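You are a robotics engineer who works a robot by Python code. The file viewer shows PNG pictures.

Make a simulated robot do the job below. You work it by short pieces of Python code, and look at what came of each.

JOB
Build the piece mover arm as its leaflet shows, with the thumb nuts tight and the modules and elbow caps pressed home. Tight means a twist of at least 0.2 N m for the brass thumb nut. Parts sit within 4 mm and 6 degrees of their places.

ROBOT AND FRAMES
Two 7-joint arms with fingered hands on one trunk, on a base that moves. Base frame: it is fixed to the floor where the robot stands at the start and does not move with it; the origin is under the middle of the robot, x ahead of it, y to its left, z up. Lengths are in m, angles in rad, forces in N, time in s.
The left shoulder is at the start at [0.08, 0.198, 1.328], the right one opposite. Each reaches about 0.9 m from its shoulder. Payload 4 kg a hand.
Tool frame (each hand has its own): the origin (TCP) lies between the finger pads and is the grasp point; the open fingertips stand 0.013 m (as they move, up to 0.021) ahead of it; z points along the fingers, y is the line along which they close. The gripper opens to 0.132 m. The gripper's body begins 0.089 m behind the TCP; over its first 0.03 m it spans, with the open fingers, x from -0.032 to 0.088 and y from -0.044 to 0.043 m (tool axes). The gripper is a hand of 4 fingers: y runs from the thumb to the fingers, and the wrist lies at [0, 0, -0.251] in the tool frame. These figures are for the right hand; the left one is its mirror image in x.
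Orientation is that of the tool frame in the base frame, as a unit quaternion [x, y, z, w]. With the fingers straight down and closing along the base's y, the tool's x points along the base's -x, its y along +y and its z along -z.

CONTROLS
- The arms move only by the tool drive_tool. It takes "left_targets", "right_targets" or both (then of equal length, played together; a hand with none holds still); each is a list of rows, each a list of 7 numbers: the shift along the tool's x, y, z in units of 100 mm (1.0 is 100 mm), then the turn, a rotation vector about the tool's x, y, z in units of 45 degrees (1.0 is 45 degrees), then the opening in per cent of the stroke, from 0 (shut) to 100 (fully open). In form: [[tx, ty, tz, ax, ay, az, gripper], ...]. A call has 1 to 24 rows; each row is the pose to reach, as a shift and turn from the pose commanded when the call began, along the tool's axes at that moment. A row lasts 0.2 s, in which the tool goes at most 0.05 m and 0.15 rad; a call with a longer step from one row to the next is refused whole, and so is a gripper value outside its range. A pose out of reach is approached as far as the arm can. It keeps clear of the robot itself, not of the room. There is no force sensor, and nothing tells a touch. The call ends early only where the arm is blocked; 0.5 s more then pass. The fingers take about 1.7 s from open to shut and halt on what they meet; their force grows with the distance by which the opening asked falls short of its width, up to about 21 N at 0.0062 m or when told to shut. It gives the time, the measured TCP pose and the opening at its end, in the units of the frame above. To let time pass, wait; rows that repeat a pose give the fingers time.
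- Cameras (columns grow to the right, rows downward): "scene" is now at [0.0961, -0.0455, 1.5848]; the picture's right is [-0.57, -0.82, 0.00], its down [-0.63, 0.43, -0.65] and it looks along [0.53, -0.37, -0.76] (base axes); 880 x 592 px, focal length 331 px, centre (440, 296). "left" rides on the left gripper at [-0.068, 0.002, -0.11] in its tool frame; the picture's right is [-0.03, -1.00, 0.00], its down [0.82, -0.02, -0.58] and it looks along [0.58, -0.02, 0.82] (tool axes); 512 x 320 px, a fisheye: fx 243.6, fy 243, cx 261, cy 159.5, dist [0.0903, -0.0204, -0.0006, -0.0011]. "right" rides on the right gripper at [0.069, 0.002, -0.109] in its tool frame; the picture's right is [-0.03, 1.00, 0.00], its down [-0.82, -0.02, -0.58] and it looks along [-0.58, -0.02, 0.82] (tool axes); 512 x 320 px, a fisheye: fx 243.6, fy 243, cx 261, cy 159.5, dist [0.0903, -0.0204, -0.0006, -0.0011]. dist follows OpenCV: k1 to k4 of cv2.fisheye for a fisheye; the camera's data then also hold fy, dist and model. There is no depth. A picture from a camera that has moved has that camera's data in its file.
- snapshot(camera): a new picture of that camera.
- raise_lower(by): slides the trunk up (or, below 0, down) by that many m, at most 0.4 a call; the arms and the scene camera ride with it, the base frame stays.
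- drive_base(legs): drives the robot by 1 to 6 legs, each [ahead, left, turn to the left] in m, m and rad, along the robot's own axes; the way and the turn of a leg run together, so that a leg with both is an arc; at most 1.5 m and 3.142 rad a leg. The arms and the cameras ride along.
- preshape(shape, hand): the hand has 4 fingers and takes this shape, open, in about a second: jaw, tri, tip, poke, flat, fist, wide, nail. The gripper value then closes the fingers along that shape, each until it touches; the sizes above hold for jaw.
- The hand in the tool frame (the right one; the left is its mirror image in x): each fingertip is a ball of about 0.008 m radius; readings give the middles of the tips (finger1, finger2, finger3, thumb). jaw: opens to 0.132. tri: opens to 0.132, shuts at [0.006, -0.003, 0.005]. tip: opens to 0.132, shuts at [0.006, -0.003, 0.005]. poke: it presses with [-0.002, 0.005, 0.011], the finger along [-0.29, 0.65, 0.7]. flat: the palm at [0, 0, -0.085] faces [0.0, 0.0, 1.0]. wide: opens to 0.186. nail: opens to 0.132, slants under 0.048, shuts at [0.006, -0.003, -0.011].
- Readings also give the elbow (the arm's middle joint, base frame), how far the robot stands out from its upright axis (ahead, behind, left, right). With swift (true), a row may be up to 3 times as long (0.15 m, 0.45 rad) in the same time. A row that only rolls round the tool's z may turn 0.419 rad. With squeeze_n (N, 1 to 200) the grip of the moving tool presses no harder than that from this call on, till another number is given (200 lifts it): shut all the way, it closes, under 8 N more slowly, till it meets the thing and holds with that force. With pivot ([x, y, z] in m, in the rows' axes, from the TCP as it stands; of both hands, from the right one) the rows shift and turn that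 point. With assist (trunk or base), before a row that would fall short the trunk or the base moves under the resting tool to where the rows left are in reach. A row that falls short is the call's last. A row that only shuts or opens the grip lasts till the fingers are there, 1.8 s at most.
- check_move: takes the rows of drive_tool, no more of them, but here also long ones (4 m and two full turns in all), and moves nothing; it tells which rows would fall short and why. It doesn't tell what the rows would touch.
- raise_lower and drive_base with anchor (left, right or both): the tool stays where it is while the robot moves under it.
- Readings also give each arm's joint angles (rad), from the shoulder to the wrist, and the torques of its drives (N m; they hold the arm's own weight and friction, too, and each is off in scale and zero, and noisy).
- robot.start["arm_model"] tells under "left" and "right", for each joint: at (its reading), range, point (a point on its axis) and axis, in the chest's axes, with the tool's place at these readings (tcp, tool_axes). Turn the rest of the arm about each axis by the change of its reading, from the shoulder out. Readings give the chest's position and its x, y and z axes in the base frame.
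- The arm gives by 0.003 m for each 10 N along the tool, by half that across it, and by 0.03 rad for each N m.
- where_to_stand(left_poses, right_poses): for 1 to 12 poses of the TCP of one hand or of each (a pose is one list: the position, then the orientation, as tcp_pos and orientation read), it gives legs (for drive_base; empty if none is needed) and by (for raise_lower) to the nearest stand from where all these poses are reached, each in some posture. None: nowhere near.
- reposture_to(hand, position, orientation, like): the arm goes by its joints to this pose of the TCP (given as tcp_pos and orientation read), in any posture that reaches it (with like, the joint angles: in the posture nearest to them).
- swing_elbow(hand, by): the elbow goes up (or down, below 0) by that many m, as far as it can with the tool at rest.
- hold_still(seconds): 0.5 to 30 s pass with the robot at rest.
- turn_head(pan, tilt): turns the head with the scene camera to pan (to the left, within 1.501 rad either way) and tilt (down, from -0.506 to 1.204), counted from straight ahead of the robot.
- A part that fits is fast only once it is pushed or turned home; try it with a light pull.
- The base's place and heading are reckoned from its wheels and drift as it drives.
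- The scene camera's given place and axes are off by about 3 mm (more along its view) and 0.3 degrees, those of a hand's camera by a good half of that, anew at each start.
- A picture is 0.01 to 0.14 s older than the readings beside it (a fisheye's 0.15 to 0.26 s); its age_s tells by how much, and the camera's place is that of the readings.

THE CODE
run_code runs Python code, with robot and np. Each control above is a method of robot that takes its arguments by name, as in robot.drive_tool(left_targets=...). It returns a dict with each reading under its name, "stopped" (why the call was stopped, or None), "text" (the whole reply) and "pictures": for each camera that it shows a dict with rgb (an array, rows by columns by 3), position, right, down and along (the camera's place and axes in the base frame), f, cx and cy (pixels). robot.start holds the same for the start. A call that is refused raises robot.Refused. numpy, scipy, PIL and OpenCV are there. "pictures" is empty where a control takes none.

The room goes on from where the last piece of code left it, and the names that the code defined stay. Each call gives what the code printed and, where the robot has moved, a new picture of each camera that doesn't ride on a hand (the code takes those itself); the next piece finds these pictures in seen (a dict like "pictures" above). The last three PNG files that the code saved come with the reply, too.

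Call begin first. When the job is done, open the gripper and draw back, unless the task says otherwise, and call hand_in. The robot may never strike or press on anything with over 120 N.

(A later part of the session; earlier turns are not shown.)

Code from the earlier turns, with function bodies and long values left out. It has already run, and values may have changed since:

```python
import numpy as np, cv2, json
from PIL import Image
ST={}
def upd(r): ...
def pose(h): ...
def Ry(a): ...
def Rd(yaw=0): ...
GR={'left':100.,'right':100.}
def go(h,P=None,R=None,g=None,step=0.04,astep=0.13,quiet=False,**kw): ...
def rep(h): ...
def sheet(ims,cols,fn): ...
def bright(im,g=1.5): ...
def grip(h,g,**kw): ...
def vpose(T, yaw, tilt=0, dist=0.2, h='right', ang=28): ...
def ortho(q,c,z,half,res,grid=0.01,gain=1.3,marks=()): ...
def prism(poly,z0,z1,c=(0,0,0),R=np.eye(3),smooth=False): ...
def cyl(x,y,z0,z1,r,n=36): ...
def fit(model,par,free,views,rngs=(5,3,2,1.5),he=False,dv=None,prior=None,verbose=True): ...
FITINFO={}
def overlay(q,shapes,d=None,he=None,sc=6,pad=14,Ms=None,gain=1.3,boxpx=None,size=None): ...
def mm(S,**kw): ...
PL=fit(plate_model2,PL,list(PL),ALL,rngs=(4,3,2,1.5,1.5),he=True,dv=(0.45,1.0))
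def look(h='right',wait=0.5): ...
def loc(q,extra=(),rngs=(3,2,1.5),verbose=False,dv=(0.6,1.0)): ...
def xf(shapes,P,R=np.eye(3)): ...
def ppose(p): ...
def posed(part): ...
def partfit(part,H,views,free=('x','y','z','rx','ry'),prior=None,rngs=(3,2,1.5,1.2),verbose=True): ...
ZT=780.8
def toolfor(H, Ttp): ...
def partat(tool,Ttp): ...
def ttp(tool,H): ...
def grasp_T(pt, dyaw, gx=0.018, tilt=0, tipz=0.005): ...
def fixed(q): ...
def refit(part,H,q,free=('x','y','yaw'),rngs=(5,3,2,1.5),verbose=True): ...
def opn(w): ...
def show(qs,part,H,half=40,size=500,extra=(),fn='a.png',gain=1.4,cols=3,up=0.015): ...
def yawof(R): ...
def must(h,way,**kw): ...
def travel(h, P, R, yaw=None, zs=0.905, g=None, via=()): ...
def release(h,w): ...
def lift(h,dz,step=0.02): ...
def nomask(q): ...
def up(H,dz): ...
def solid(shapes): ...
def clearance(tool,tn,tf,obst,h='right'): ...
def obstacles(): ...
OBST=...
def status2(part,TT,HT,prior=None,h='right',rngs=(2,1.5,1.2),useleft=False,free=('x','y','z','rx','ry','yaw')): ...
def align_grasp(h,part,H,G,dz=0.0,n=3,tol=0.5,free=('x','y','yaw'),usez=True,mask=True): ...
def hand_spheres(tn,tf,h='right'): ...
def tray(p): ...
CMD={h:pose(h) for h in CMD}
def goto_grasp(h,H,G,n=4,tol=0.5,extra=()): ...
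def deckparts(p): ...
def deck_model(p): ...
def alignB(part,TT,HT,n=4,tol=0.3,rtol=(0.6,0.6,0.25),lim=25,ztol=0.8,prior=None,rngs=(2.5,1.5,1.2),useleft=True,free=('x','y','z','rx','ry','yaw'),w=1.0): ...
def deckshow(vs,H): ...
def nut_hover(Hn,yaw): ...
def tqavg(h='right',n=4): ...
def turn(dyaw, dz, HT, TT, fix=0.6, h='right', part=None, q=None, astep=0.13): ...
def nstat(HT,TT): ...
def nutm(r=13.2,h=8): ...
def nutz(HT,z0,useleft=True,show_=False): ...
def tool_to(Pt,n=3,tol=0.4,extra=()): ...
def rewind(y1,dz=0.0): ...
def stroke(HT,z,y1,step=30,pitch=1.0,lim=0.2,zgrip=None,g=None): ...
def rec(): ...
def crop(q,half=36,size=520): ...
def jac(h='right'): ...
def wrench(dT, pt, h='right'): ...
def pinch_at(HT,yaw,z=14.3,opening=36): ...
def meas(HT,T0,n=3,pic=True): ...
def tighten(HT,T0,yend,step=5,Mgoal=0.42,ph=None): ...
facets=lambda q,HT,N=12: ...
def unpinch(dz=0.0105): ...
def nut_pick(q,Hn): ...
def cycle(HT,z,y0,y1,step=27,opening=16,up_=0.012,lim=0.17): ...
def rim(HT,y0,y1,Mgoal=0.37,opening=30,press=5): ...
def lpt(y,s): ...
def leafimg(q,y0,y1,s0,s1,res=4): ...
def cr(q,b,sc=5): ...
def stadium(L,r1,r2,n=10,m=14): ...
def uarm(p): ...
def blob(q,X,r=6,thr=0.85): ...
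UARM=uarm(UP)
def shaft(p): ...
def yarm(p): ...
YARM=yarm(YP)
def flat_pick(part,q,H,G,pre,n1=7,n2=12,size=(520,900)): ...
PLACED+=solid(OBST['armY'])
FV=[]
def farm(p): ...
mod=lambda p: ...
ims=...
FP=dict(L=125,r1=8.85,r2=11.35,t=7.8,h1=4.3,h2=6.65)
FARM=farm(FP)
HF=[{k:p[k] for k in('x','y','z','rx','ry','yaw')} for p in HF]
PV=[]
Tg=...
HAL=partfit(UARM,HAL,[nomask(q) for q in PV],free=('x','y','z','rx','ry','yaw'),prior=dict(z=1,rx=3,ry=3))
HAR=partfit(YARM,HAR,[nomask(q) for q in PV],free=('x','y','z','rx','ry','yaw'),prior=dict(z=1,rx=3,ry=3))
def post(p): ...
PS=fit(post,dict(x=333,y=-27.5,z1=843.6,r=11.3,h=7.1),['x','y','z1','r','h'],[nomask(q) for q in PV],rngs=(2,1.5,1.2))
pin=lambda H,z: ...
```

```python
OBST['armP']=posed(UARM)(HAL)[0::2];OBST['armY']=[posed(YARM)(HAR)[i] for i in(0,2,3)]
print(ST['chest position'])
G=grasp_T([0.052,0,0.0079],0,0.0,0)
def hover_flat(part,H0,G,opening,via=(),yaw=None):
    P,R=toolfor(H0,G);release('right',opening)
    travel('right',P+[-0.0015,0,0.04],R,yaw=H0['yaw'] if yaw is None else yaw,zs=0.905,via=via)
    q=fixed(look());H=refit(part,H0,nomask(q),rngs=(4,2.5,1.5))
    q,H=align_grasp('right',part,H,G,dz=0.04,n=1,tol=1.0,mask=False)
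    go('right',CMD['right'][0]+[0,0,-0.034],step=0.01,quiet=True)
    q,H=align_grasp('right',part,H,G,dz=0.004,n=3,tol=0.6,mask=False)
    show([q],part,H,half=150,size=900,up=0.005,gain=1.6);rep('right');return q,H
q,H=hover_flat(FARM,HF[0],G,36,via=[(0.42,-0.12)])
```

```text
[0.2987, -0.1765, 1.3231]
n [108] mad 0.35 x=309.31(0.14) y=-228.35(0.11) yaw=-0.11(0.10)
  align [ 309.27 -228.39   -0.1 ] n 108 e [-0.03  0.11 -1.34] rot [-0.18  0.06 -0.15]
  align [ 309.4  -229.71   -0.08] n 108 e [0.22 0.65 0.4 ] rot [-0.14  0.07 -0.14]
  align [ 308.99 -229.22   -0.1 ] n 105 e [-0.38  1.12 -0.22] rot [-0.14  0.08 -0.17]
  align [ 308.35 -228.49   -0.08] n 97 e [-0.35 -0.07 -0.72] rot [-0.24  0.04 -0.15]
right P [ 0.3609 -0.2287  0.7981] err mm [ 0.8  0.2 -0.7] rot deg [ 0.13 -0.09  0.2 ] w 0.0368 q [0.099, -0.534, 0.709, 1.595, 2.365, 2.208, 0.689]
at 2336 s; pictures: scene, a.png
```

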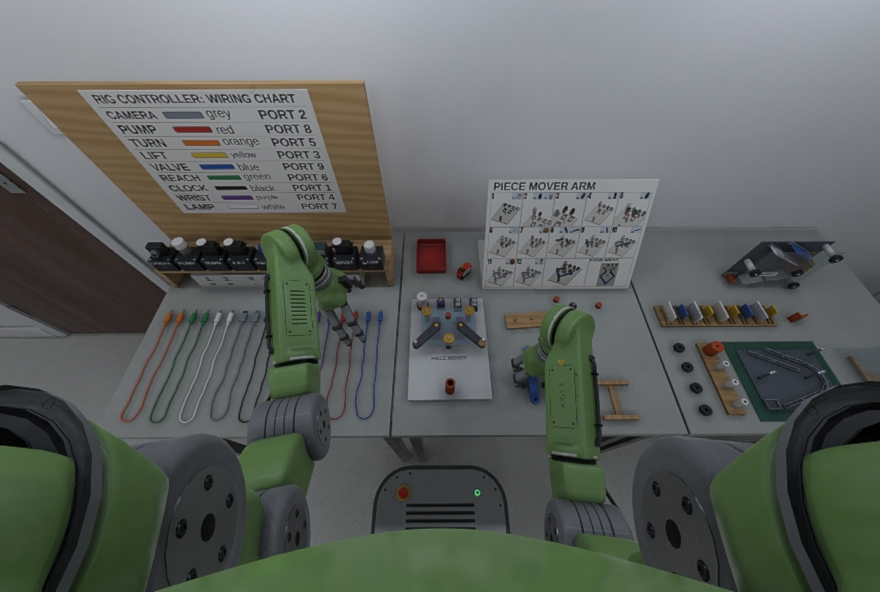

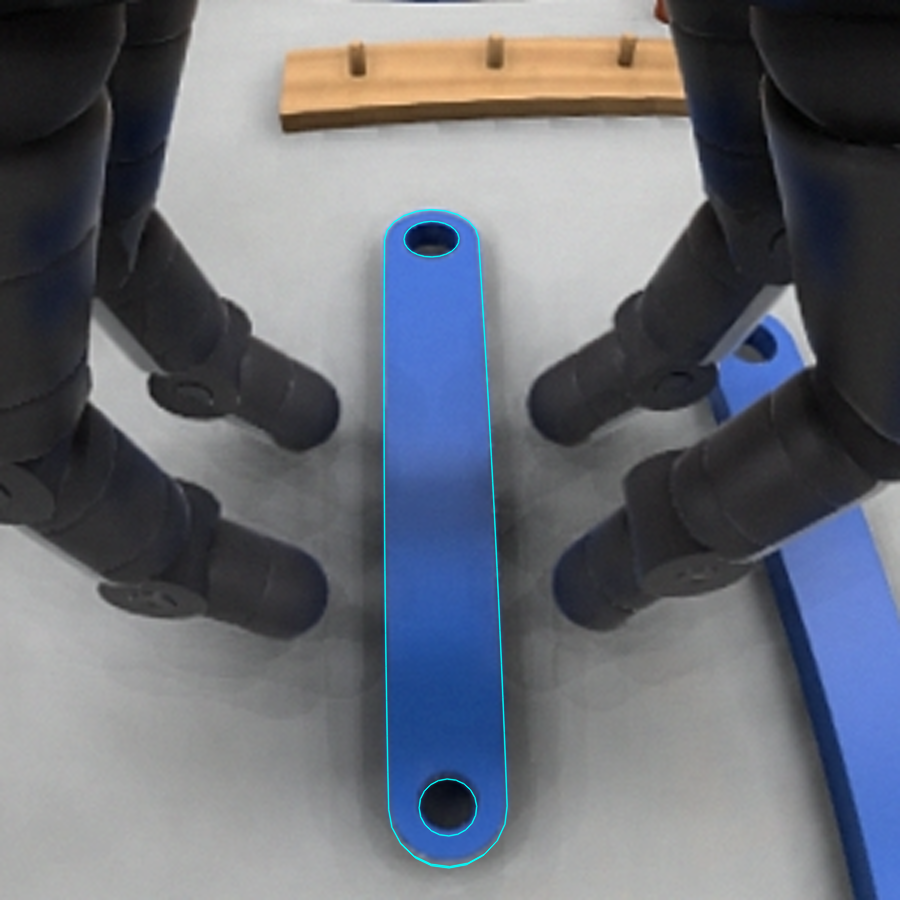

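```python
G=grasp_T([0.052,0,0.0074],0,0.0,0)
TT=flat_pick(FARM,q,H,G,23,n1=7,n2=10,size=(400,1000))
```

```text
n [107] mad 0.21 x=308.95(0.11) y=-229.46(0.08) yaw=-0.16(0.07)
[ 0.3603 -0.2294  0.7944] [ 0.3609 -0.2296  0.7932]
0.0128
n [98] mad 0.23 x=308.81(0.13) y=-228.42(0.08) yaw=-0.57(0.08)
[0.0512 0.0005 0.0132] [[17.8, 14.3, 4.6], [-18.2, 14.5, 5.3], [-18.3, -15.4, 4.4], [18.9, -15.5, 5.0]]
n [66] mad 0.63 x=308.50(0.14) y=-231.48(0.22) z=792.00(0.39) rx=0.23(1.44) ry=1.22(0.34) yaw=0.83(0.12)
[ 0.0516 -0.0016  0.0133] x=308.50 y=-231.48 z=792.00 rx=0.23 ry=1.22 yaw=0.83
at 2341 s; pictures: scene, a.png
```

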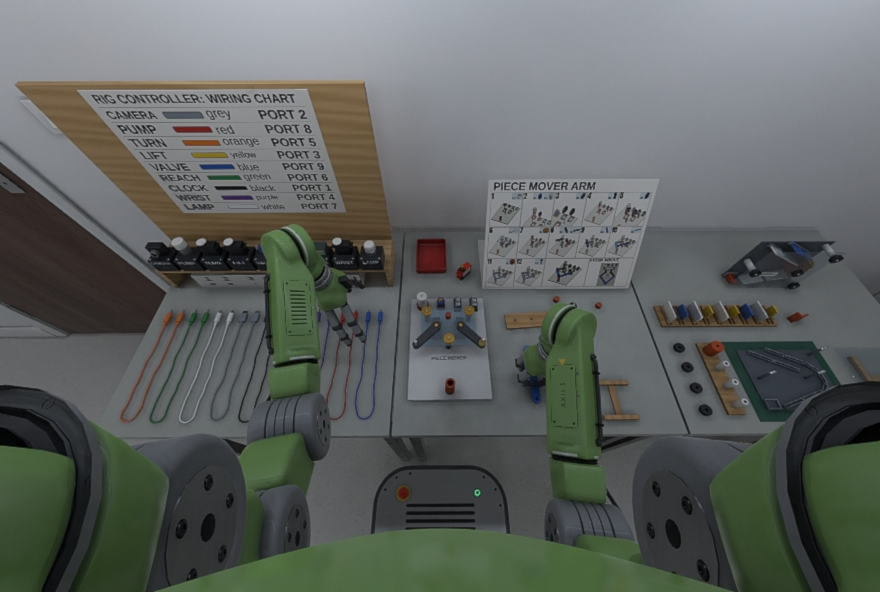

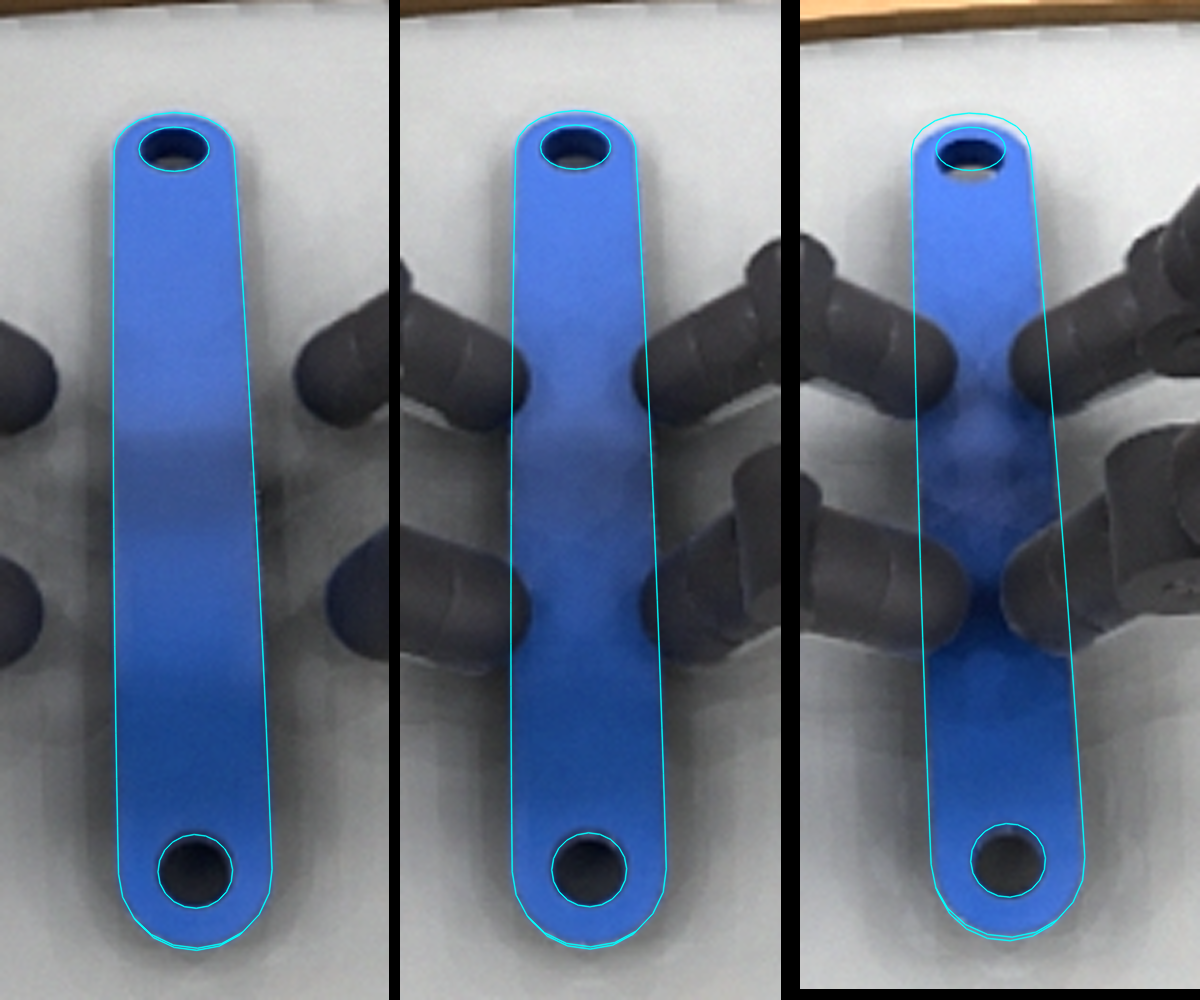

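```python
q=fixed(look('right',0));print(q['tips'].round(1).tolist(),q['tool'][0])
for z0 in (781,785,789):
    H2=fit(posed(FARM),dict(x=308.6,y=-231,z=z0,rx=0,ry=0,yaw=0.7),['x','y','z','ry','yaw'],[nomask(q)],rngs=(5,3,2,1.5),prior=dict(z=5,ry=5))
show([q],FARM,H2,half=150,size=900,up=0.005,gain=1.6)
```

```text
[[18.1, 9.4, 2.5], [-18.6, 10.9, 4.5], [-17.6, -13.1, 4.2], [18.8, -9.9, 3.0]] [ 0.3601 -0.2299  0.8054]
n [94] mad 0.18 x=308.87(0.18) y=-231.72(0.10) z=787.16(1.22) ry=0.37(0.54) yaw=0.94(0.08)
n [94] mad 0.21 x=308.84(0.18) y=-231.70(0.10) z=787.77(1.19) ry=0.65(0.52) yaw=0.94(0.08)
n [94] mad 0.20 x=308.82(0.19) y=-231.68(0.10) z=788.21(1.18) ry=0.85(0.52) yaw=0.93(0.08)
at 2341 s; pictures: a.png
```

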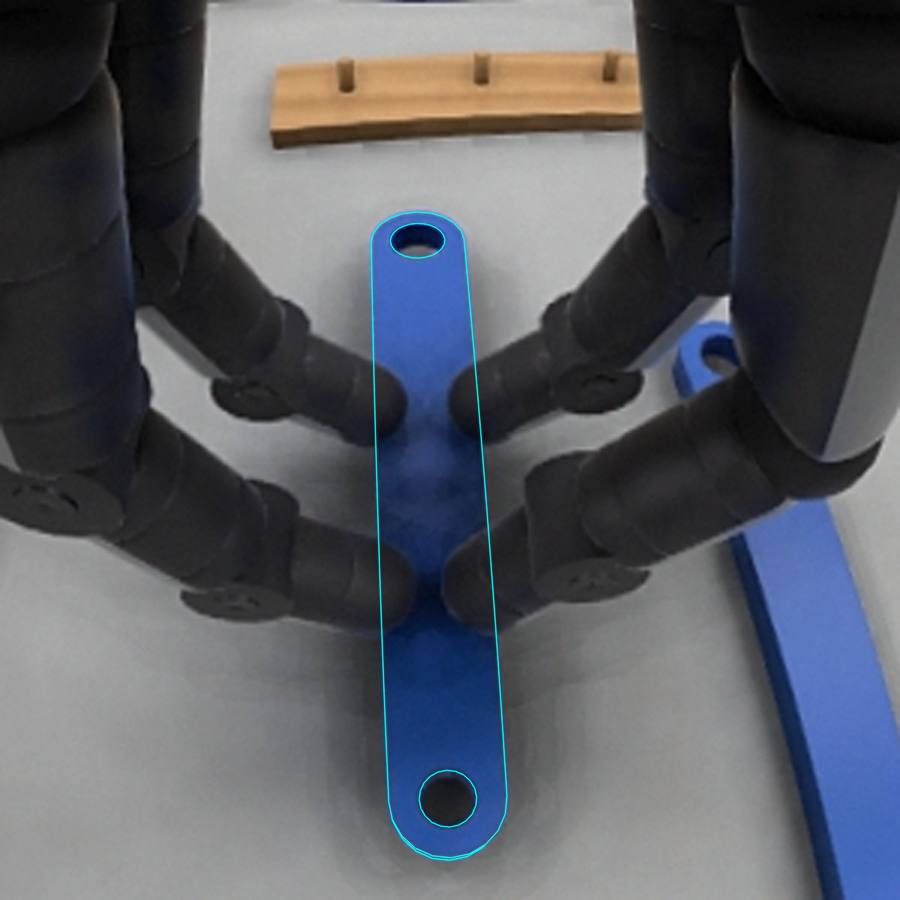

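```python
go('right',CMD['right'][0]+[0,0,-0.0055],step=0.003,quiet=True)
q=fixed(look('right',0.5));print(q['tips'].round(1).tolist(),q['tool'][0],ST['right_grip_width'],ST['right_joint torques'])
H2=fit(posed(FARM),dict(x=308.6,y=-231,z=782,rx=0,ry=0,yaw=0.7),['x','y','z','ry','yaw'],[nomask(q)],rngs=(5,3,2,1.5),prior=dict(z=5,ry=5))
show([q],FARM,H2,half=150,size=900,up=0.005,gain=1.6)
```

```text
[[18.1, 9.4, 2.5], [-18.6, 10.9, 4.5], [-17.6, -13.1, 4.2], [18.8, -9.9, 3.0]] [ 0.3611 -0.2294  0.7999] 0.0125 [-1.05, 3.61, 8.65, 6.76, -0.11, 0.21, 0.05]
n [95] mad 0.16 x=309.93(0.18) y=-231.25(0.09) z=782.30(1.15) ry=0.69(0.51) yaw=0.96(0.08)
at 2343 s; pictures: scene, a.png
```

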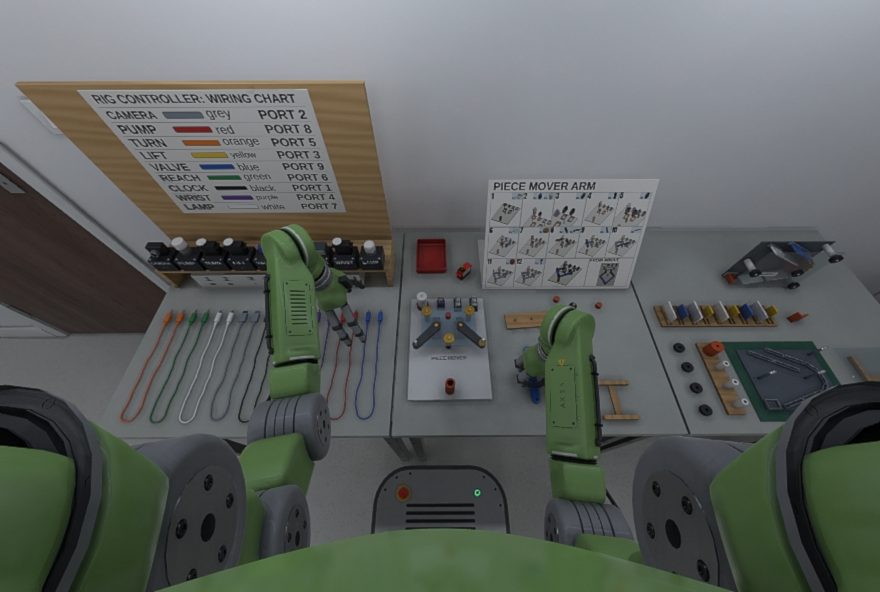

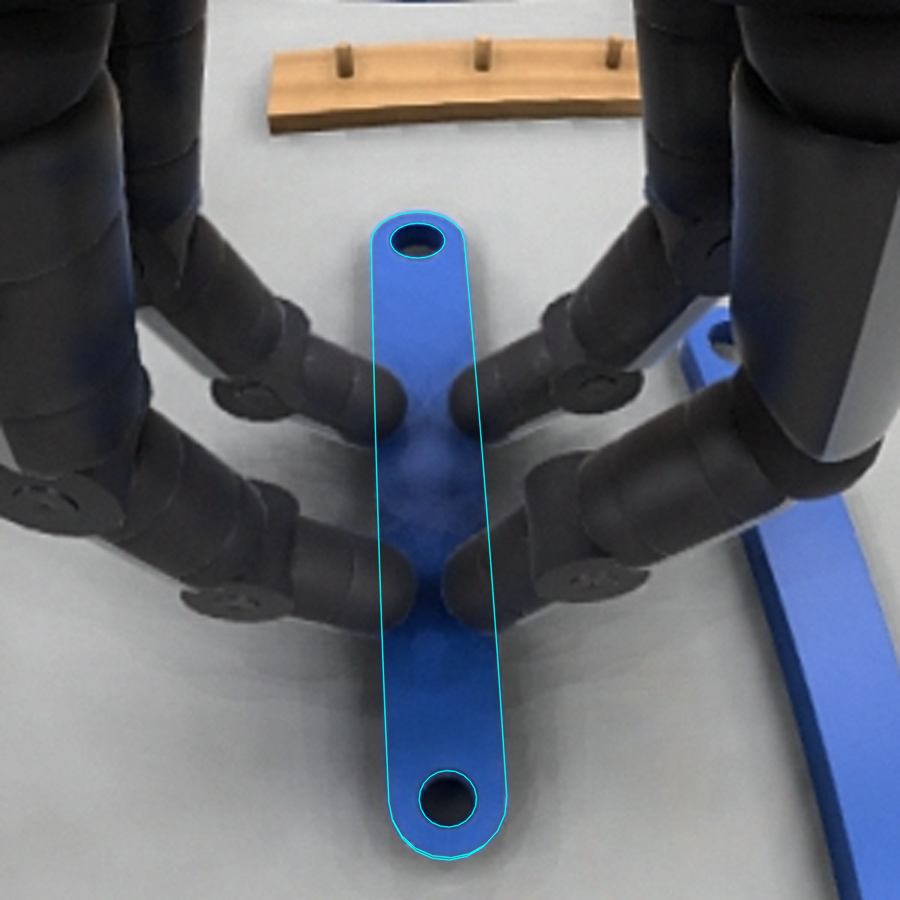

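```python
go('right',CMD['right'][0]+[0,0,-0.0015],step=0.003,quiet=True)
release('right',32)
q=fixed(look());H=refit(FARM,dict(x=309.9,y=-231.2,z=ZT,rx=0,ry=0,yaw=0.9),nomask(q),rngs=(4,2.5,1.5))
G=grasp_T([0.052,0,0.0079],0,0.0,0)
q,H=align_grasp('right',FARM,H,G,dz=0.003,n=3,tol=0.6,mask=False)
T0=tqavg('right',2);print(np.round(T0,2))
for k in range(4):
    go('right',CMD['right'][0]+[-0.0002,0,-0.002],step=0.002,quiet=True);q=fixed(look());T=tqavg('right',2)
    print(np.round(q['tool'][0]*1000,1),'cmd z %.1f'%(CMD['right'][0][2]*1000),q['tips'][:,2],np.round(wrench(T-T0,np.zeros(3))[:3],1))
    if q['tool'][0][2]*1000<791.9: break
```

```text
n [108] mad 0.24 x=309.39(0.13) y=-230.72(0.09) yaw=1.02(0.08)
  align [ 309.42 -230.71    1.01] n 101 e [ 0.86 -1.   -1.02] rot [-0.21  0.03  0.92]
  align [ 309.18 -231.34    0.95] n 103 e [ 0.53  0.17 -1.7 ] rot [-0.24 -0.04  0.44]
  align [ 309.08 -230.46    0.92] n 107 e [-0.26 -0.7  -0.69] rot [-0.26 -0.1   0.43]
  align [ 308.87 -230.72    0.93] n 94 e [0.12 0.5  0.85] rot [-0.25  0.    0.42]
[-1.15  3.93  8.43  6.22 -0.1   0.2   0.04]
[ 360.3 -230.5  794.9] cmd z 794.5 [5.3 4.5 5.5 4.5] [-0.2 -0.1  0.6]
[ 360.9 -230.4  795.2] cmd z 792.5 [5.3 4.5 5.5 4.5] [ 0.3  0.4 -3.5]
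[ 361.  -230.8  794.4] cmd z 790.5 [5.3 4.5 5.5 4.5] [-0.3  0.9 -7.6]
[ 361.1 -230.8  794.3] cmd z 788.5 [5.3 5.3 5.5 5.2] [  1.1   1.4 -12.5]
at 2362 s; pictures: scene
```

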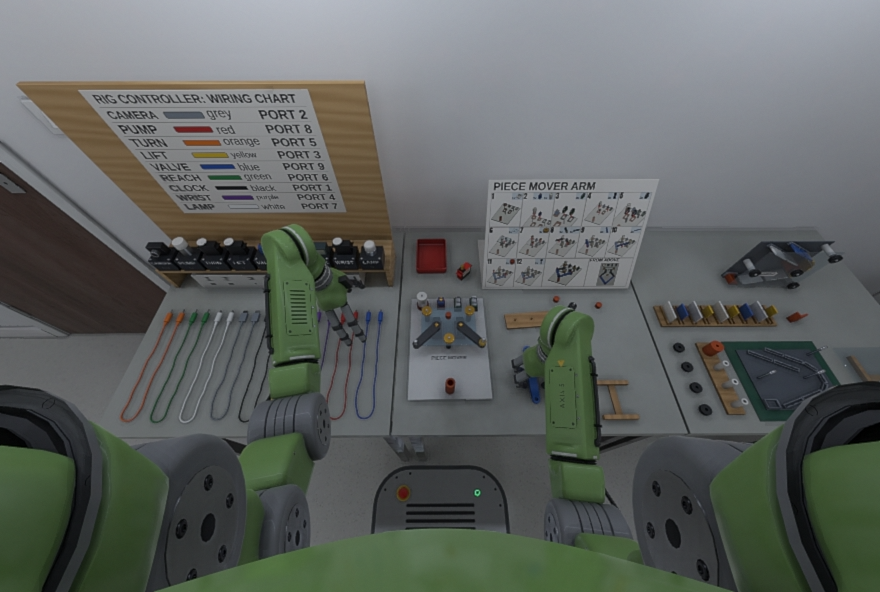

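```python
go('right',CMD['right'][0]+[0,0,0.055],step=0.012,quiet=True)
r=upd(robot.preshape(shape='nail',hand='right'));GR['right']=100;ims=[]
for w in (48,38,30,22,14,6):
    grip('right',opn(w),squeeze_n=200);q=look('right',0.5);print(w,ST['right_grip_width'],q['tips'].round(1).tolist())
    ims.append(bright(Image.fromarray(q['rgb']).rotate(180).crop((130,70,380,260)).resize((520,395),Image.LANCZOS),2.0))
sheet(ims,3,'a.png')
```

```text
48 0.0479 [[18.5, 32.0, -10.9], [-18.2, 32.3, -10.5], [-18.0, -32.1, -11.4], [19.0, -31.7, -10.6]]
38 0.0373 [[17.9, 27.0, -10.9], [-18.6, 26.9, -10.7], [-17.7, -27.0, -10.9], [18.4, -27.3, -9.8]]
30 0.0297 [[17.5, 22.8, -10.8], [-17.4, 23.0, -11.1], [-18.2, -22.4, -11.0], [19.1, -24.3, -10.8]]
22 0.0217 [[18.4, 19.4, -11.1], [-18.1, 19.1, -10.8], [-17.6, -17.7, -10.0], [18.9, -20.1, -11.2]]
14 0.0129 [[18.1, 15.9, -11.2], [-18.2, 14.5, -11.5], [-18.6, -13.9, -10.9], [19.2, -15.0, -10.0]]
6 0.0058 [[17.8, 10.1, -10.7], [-18.0, 11.0, -10.7], [-18.4, -11.0, -10.4], [19.3, -10.8, -11.0]]
at 2375 s; pictures: scene, a.png
```

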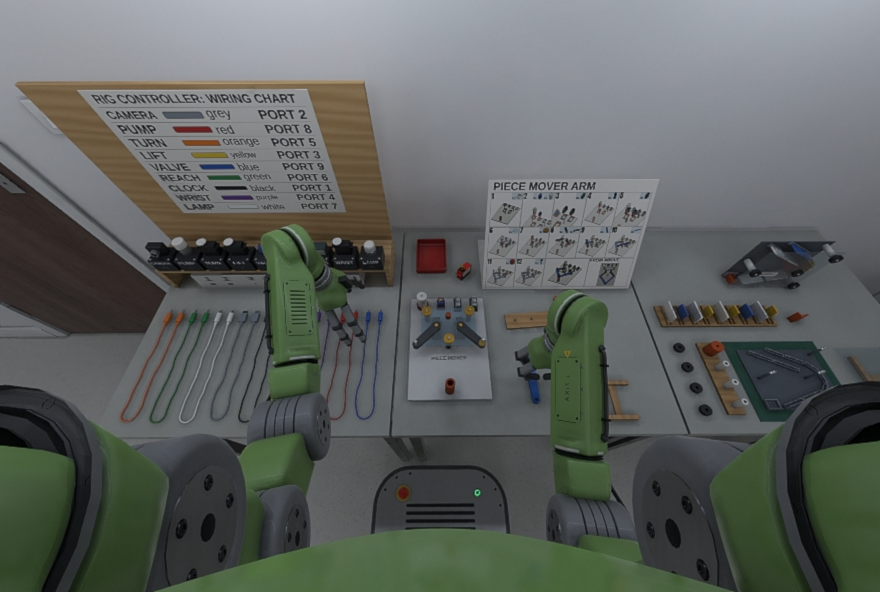

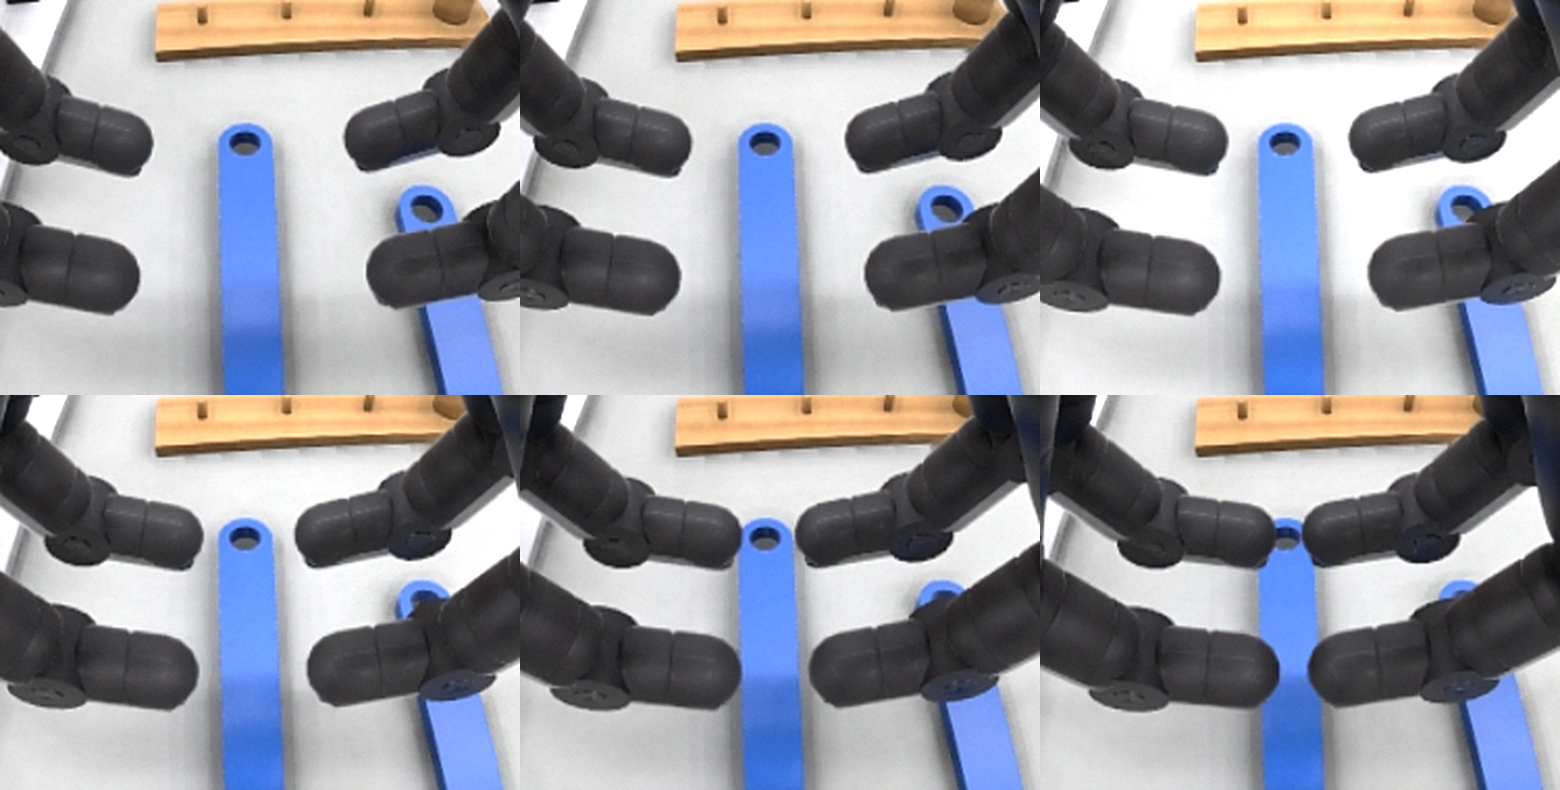

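```python
release('right',31)
GN=grasp_T([0.052,0,0.009],0,0.0,0,tipz=-0.011)
q=fixed(look());H=refit(FARM,H,nomask(q),rngs=(3,2,1.5));P,R=toolfor(H,GN);print(P)
go('right',CMD['right'][0]+(P+[0,0,0.008]-q['tool'][0]),step=0.012,quiet=True)
q,H=align_grasp('right',FARM,H,GN,dz=0.005,n=3,tol=0.6,mask=False)
def touch_down(n=6,dz=0.0015,F=2.5):
    T0=tqavg('right',2);lag0=pose('right')[0][2]-CMD['right'][0][2]
    for k in range(n):
        go('right',CMD['right'][0]+[-0.0001,0,-dz],step=0.002,quiet=True);q=fixed(look());T=tqavg('right',1);w=wrench(T-T0,np.zeros(3))[:3];lag=(pose('right')[0][2]-CMD['right'][0][2]-lag0)*1000
        print(np.round(q['tool'][0]*1000,1),'lag %.1f'%lag,q['tips'][:,2],np.round(w,1))
        if w[2]<-F and lag>1.0: break
    return q
q=touch_down()
show([q],FARM,H,half=150,size=900,up=0.005,gain=1.6)
```

```text
n [108] mad 0.20 x=308.96(0.14) y=-231.56(0.11) yaw=1.00(0.09)
[ 0.361  -0.2306  0.7788]
  align [ 308.68 -230.52    0.99] n 93 e [-0.61  0.26 -1.23] rot [-0.19 -0.02  0.45]
  align [ 308.76 -230.36    0.95] n 96 e [-0.65  0.44 -0.93] rot [-0.19 -0.02  0.41]
  align [ 310.14 -231.08    0.91] n 104 e [ 1.65 -0.12 -2.05] rot [-0.2  -0.    0.39]
  align [ 308.95 -230.77    0.96] n 101 e [-0.49 -1.39 -0.5 ] rot [-0.26 -0.05  0.42]
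[ 360.9 -228.6  782.4] lag -0.1 [-10.7 -11.2 -10.9 -10.9] [ 0.3 -0.1 -0.6]
[ 361.3 -229.7  780.6] lag 0.7 [-10.7 -11.2 -10.9 -10.9] [ 0.5  0.1 -0.6]
[ 361.1 -228.9  779.1] lag -0.2 [-10.7 -11.2 -10.9 -10.9] [ 0.2 -0.1 -0.6]
[ 360.6 -229.4  777.9] lag 0.4 [-10.7 -11.2 -10.9 -10.9] [ 0.1 -0.3 -0.3]
[ 360.8 -229.2  776.1] lag -0.7 [-10.7 -11.2 -10.9 -10.9] [-0.3 -0.2 -0.8]
[ 360.8 -229.6  775.7] lag 0.7 [-10.7 -11.2 -10.9 -10.9] [ 0.3 -1.7 -5.8]
at 2397 s; pictures: scene, a.png
```

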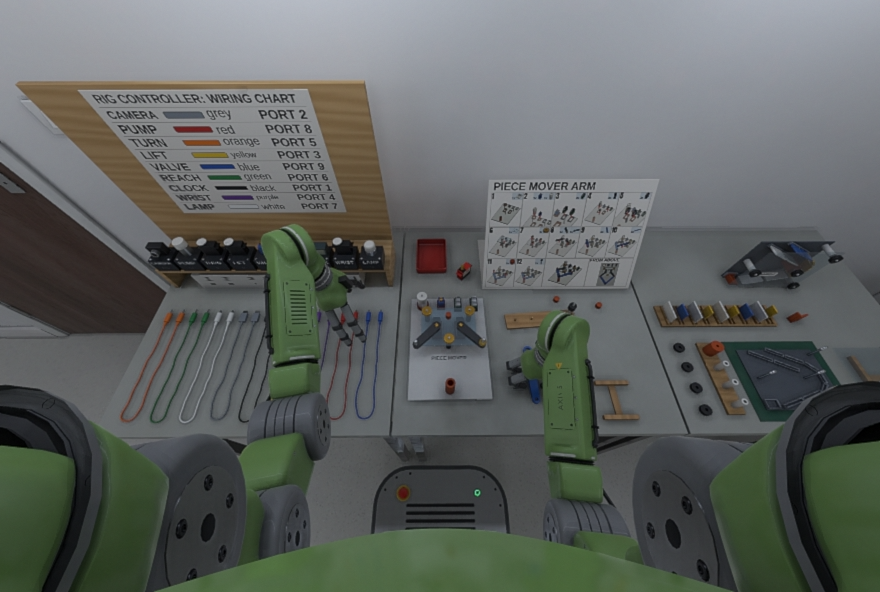

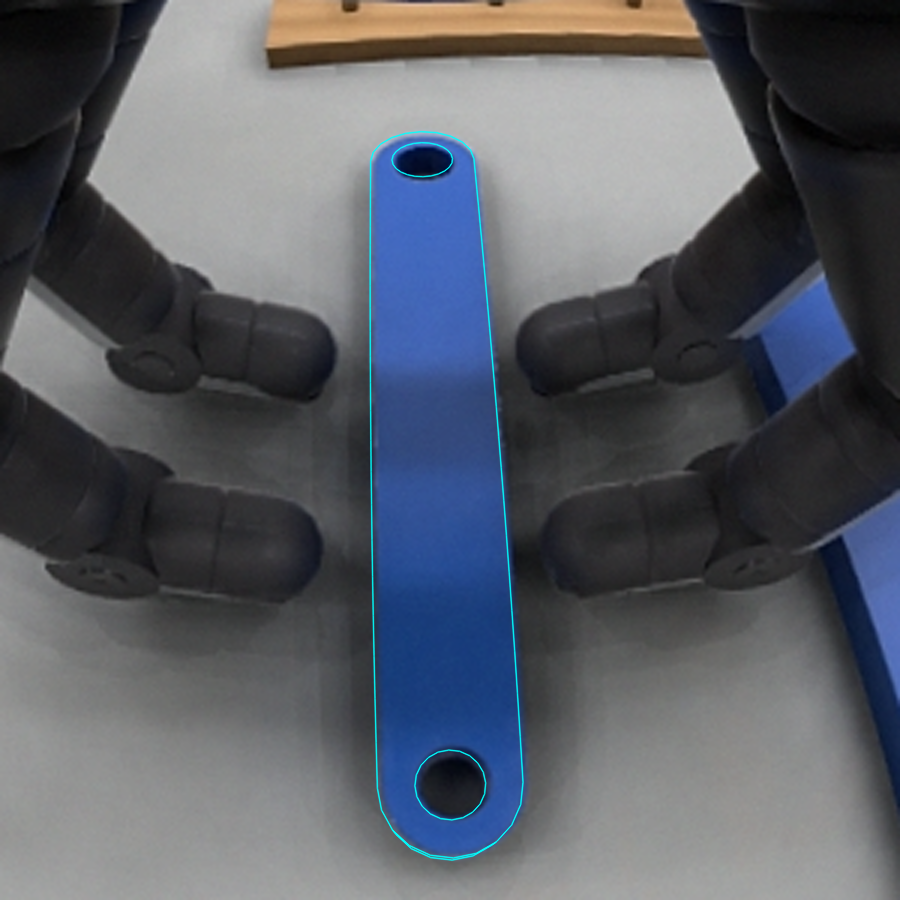

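```python
def nail_close(part,H,sq=5,size=(400,1000)):
    go('right',CMD['right'][0]+[0,0,0.0006],quiet=True)
    grip('right',0,squeeze_n=sq);print(ST['right_grip_width'],np.round(np.array(ST['right_fingertips'])*1000,1).tolist())
    if ST['right_grip_width']>0.021: grip('right',0,squeeze_n=sq);print(ST['right_grip_width'])
    q1=fixed(look());H1=refit(part,H,nomask(q1),rngs=(4,2.5,1.5));TT=ttp(q1['tool'],H1);print(TT[0],q1['tips'].round(1).tolist())
    lift('right',0.008,step=0.004);out=[(q1,H1)]
    for w in (0.5,3):
        q2=fixed(look('right',w));H2=partfit(part,partat(q2['tool'],TT),[nomask(q2)],free=('x','y','z','rx','ry','yaw'),prior=dict(z=2,ry=2),rngs=(4,2.5,1.5,1.2));TT2=ttp(q2['tool'],H2);print(TT2[0],q2['tips'].round(1).tolist());out.append((q2,H2))
    sheet([overlay(q,posed(part)(H),size=size,gain=1.6,pad=30).rotate(180) for q,H in out],3,'a.png');return TT,TT2
TT,TT2=nail_close(FARM,H)
```

```text
0.0209 [[17.7, 16.6, -10.8], [-18.2, 16.4, -11.3], [-18.0, -17.9, -11.6], [17.9, -18.2, -11.4]]
n [103] mad 0.27 x=308.45(0.12) y=-231.71(0.08) yaw=1.59(0.07)
[ 0.052  -0.0017 -0.0039] [[17.8, 14.4, -10.4], [-17.7, 15.8, -11.1], [-18.3, -17.5, -11.1], [17.6, -17.8, -10.9]]
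n [93] mad 0.14 x=309.62(0.14) y=-231.40(0.15) z=788.53(0.66) rx=0.10(1.05) ry=0.83(0.29) yaw=1.97(0.07)
[ 0.0516 -0.002  -0.0057] [[17.8, 14.4, -10.4], [-17.7, 15.8, -11.1], [-18.3, -17.5, -11.1], [17.9, -17.1, -12.0]]
n [93] mad 0.18 x=309.63(0.14) y=-231.38(0.15) z=788.52(0.66) rx=0.10(1.05) ry=0.82(0.29) yaw=1.97(0.07)
[ 0.0516 -0.002  -0.0056] [[17.8, 14.4, -10.4], [-17.7, 15.8, -11.1], [-18.3, -17.5, -11.1], [17.9, -17.1, -12.0]]
at 2403 s; pictures: scene, a.png
```

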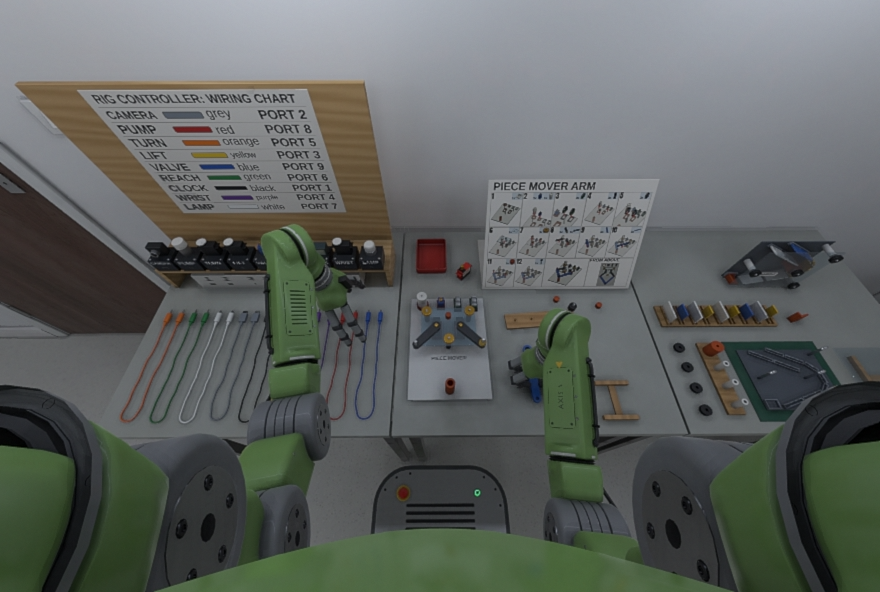

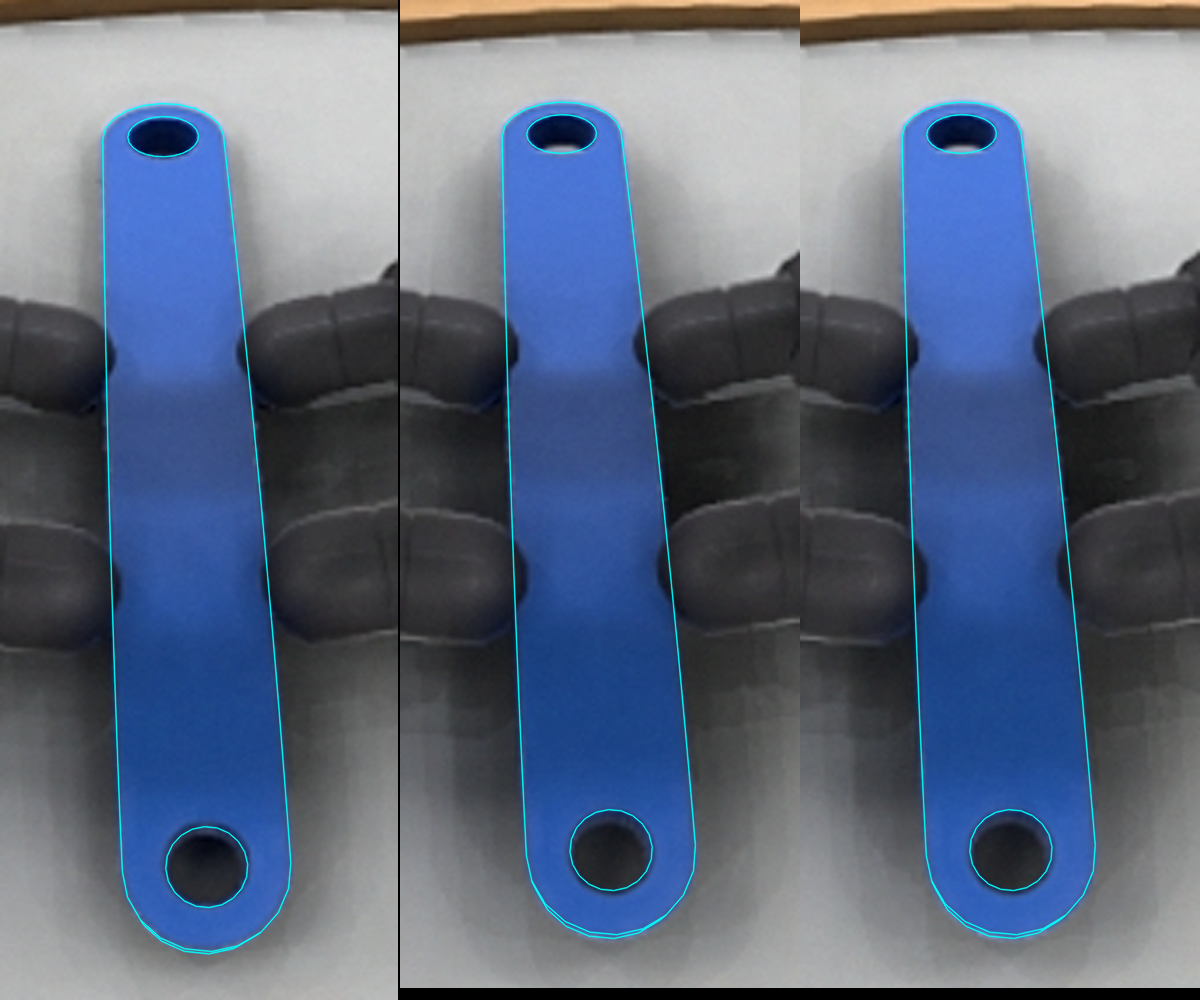

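```python
TT=(0.5*(TT[0]+TT2[0]),TT2[1])
lift('right',0.105,step=0.012)
PINL=np.array([429.25,53.2]);yw=np.degrees(np.arctan2(PS['y']-PINL[1],PS['x']-PINL[0]))
HT=dict(x=PINL[0],y=PINL[1],z=842.6,rx=0,ry=0,yaw=yw);P,R=toolfor(up(HT,32),TT);print(P,yawof(R))
travel('right',P+[-0.002,0,0],R,yaw=yawof(R)%360,zs=0.897,via=[(0.42,-0.14)]);rep('right')
vs,H,TT2=status2(FARM,TT,HT,useleft=True,prior=dict(z=2));print(TT[0],TT2[0])
PINM={'L':[dict(posed(UARM)(HAL)[2],col=(255,0,255))],'R':[dict(posed(YARM)(HAR)[2],col=(255,0,255))]};POSTM=[dict(S,col=(255,0,255)) for S in post(PS)]
sheet([overlay(v,posed(FARM)(H)+PINM['L']+POSTM,size=(780,900),gain=1.6,pad=15).rotate(180) for v in vs],2,'a.png')
```

```text
[0.3899 0.0194 0.8706] -141.4737204785201
right P [0.3871 0.0199 0.8703] err mm [-0.7  0.5 -0.3] rot deg [ 0.3   0.07 -0.11] w 0.0172 q [-0.618, -0.478, 1.386, 0.836, 2.374, 2.187, -2.393]
x=-2.78 y=1.01 z=30.88 rx=-0.14 ry=1.52 yaw=0.19 inhand [51.76 -2.4  -3.45] lag [-0.49  0.71  0.07] tq [7.59, 12.07, 6.5] [88, 40]
[ 0.0518 -0.0019 -0.0048] [ 0.0518 -0.0024 -0.0034]
at 2415 s; pictures: scene, a.png
```

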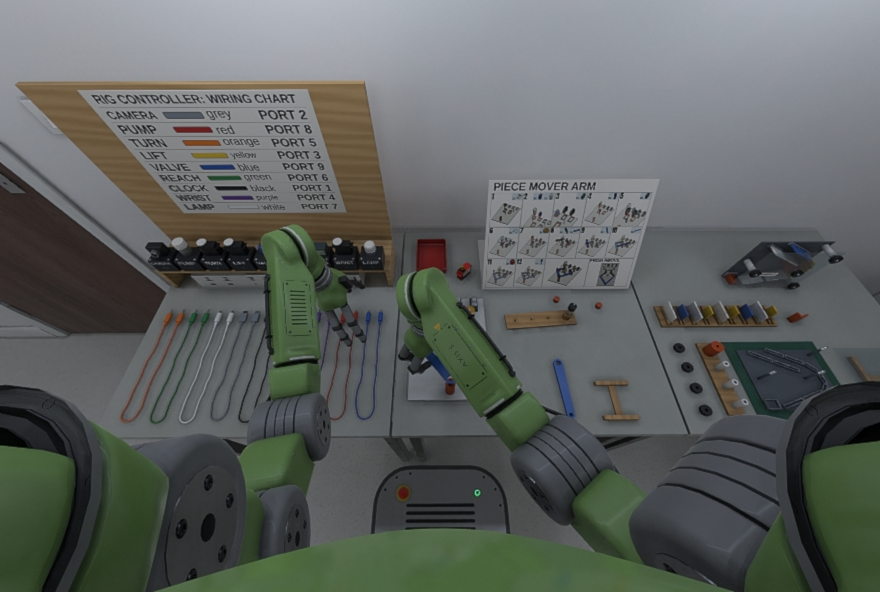

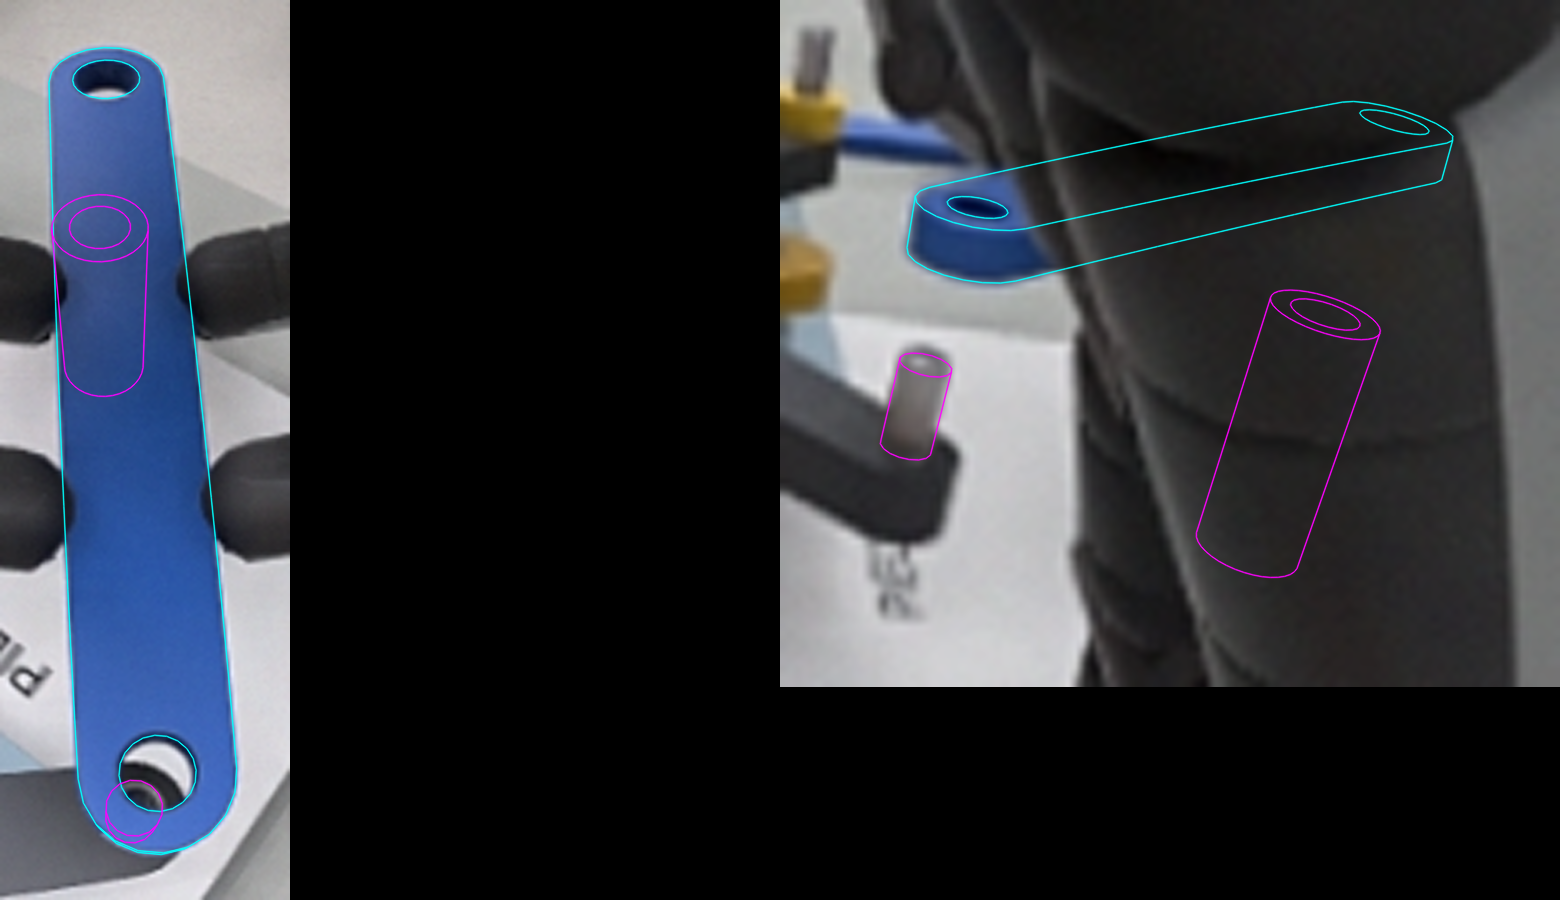

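```python
must('left',[(np.array([0.405,0.205,0.868]),Rd(92)@Ry(15),None)])
vs,H,TT2=status2(FARM,TT2,HT,useleft=True,prior=dict(z=2),rngs=(3,2,1.5,1.2));print(TT[0],TT2[0],vs[1]['n'],vs[1]['d'])
sheet([overlay(v,posed(FARM)(H)+PINM['L']+POSTM,size=(1100,900),gain=1.6,pad=15).rotate(180) for v in vs[1:]],1,'a.png')
```

```text
x=-2.83 y=1.31 z=31.51 rx=-0.31 ry=0.75 yaw=0.28 inhand [51.91 -2.35 -4.04] lag [-0.69  0.94  0.1 ] tq [8.39, 11.82, 6.18] [89, 50]
[ 0.0518 -0.0019 -0.0048] [ 0.0519 -0.0023 -0.004 ] 79 [ 0.2091 -0.3485 -0.1867  0.2715  0.1549 -0.1497]
at 2416 s; pictures: scene, a.png
```

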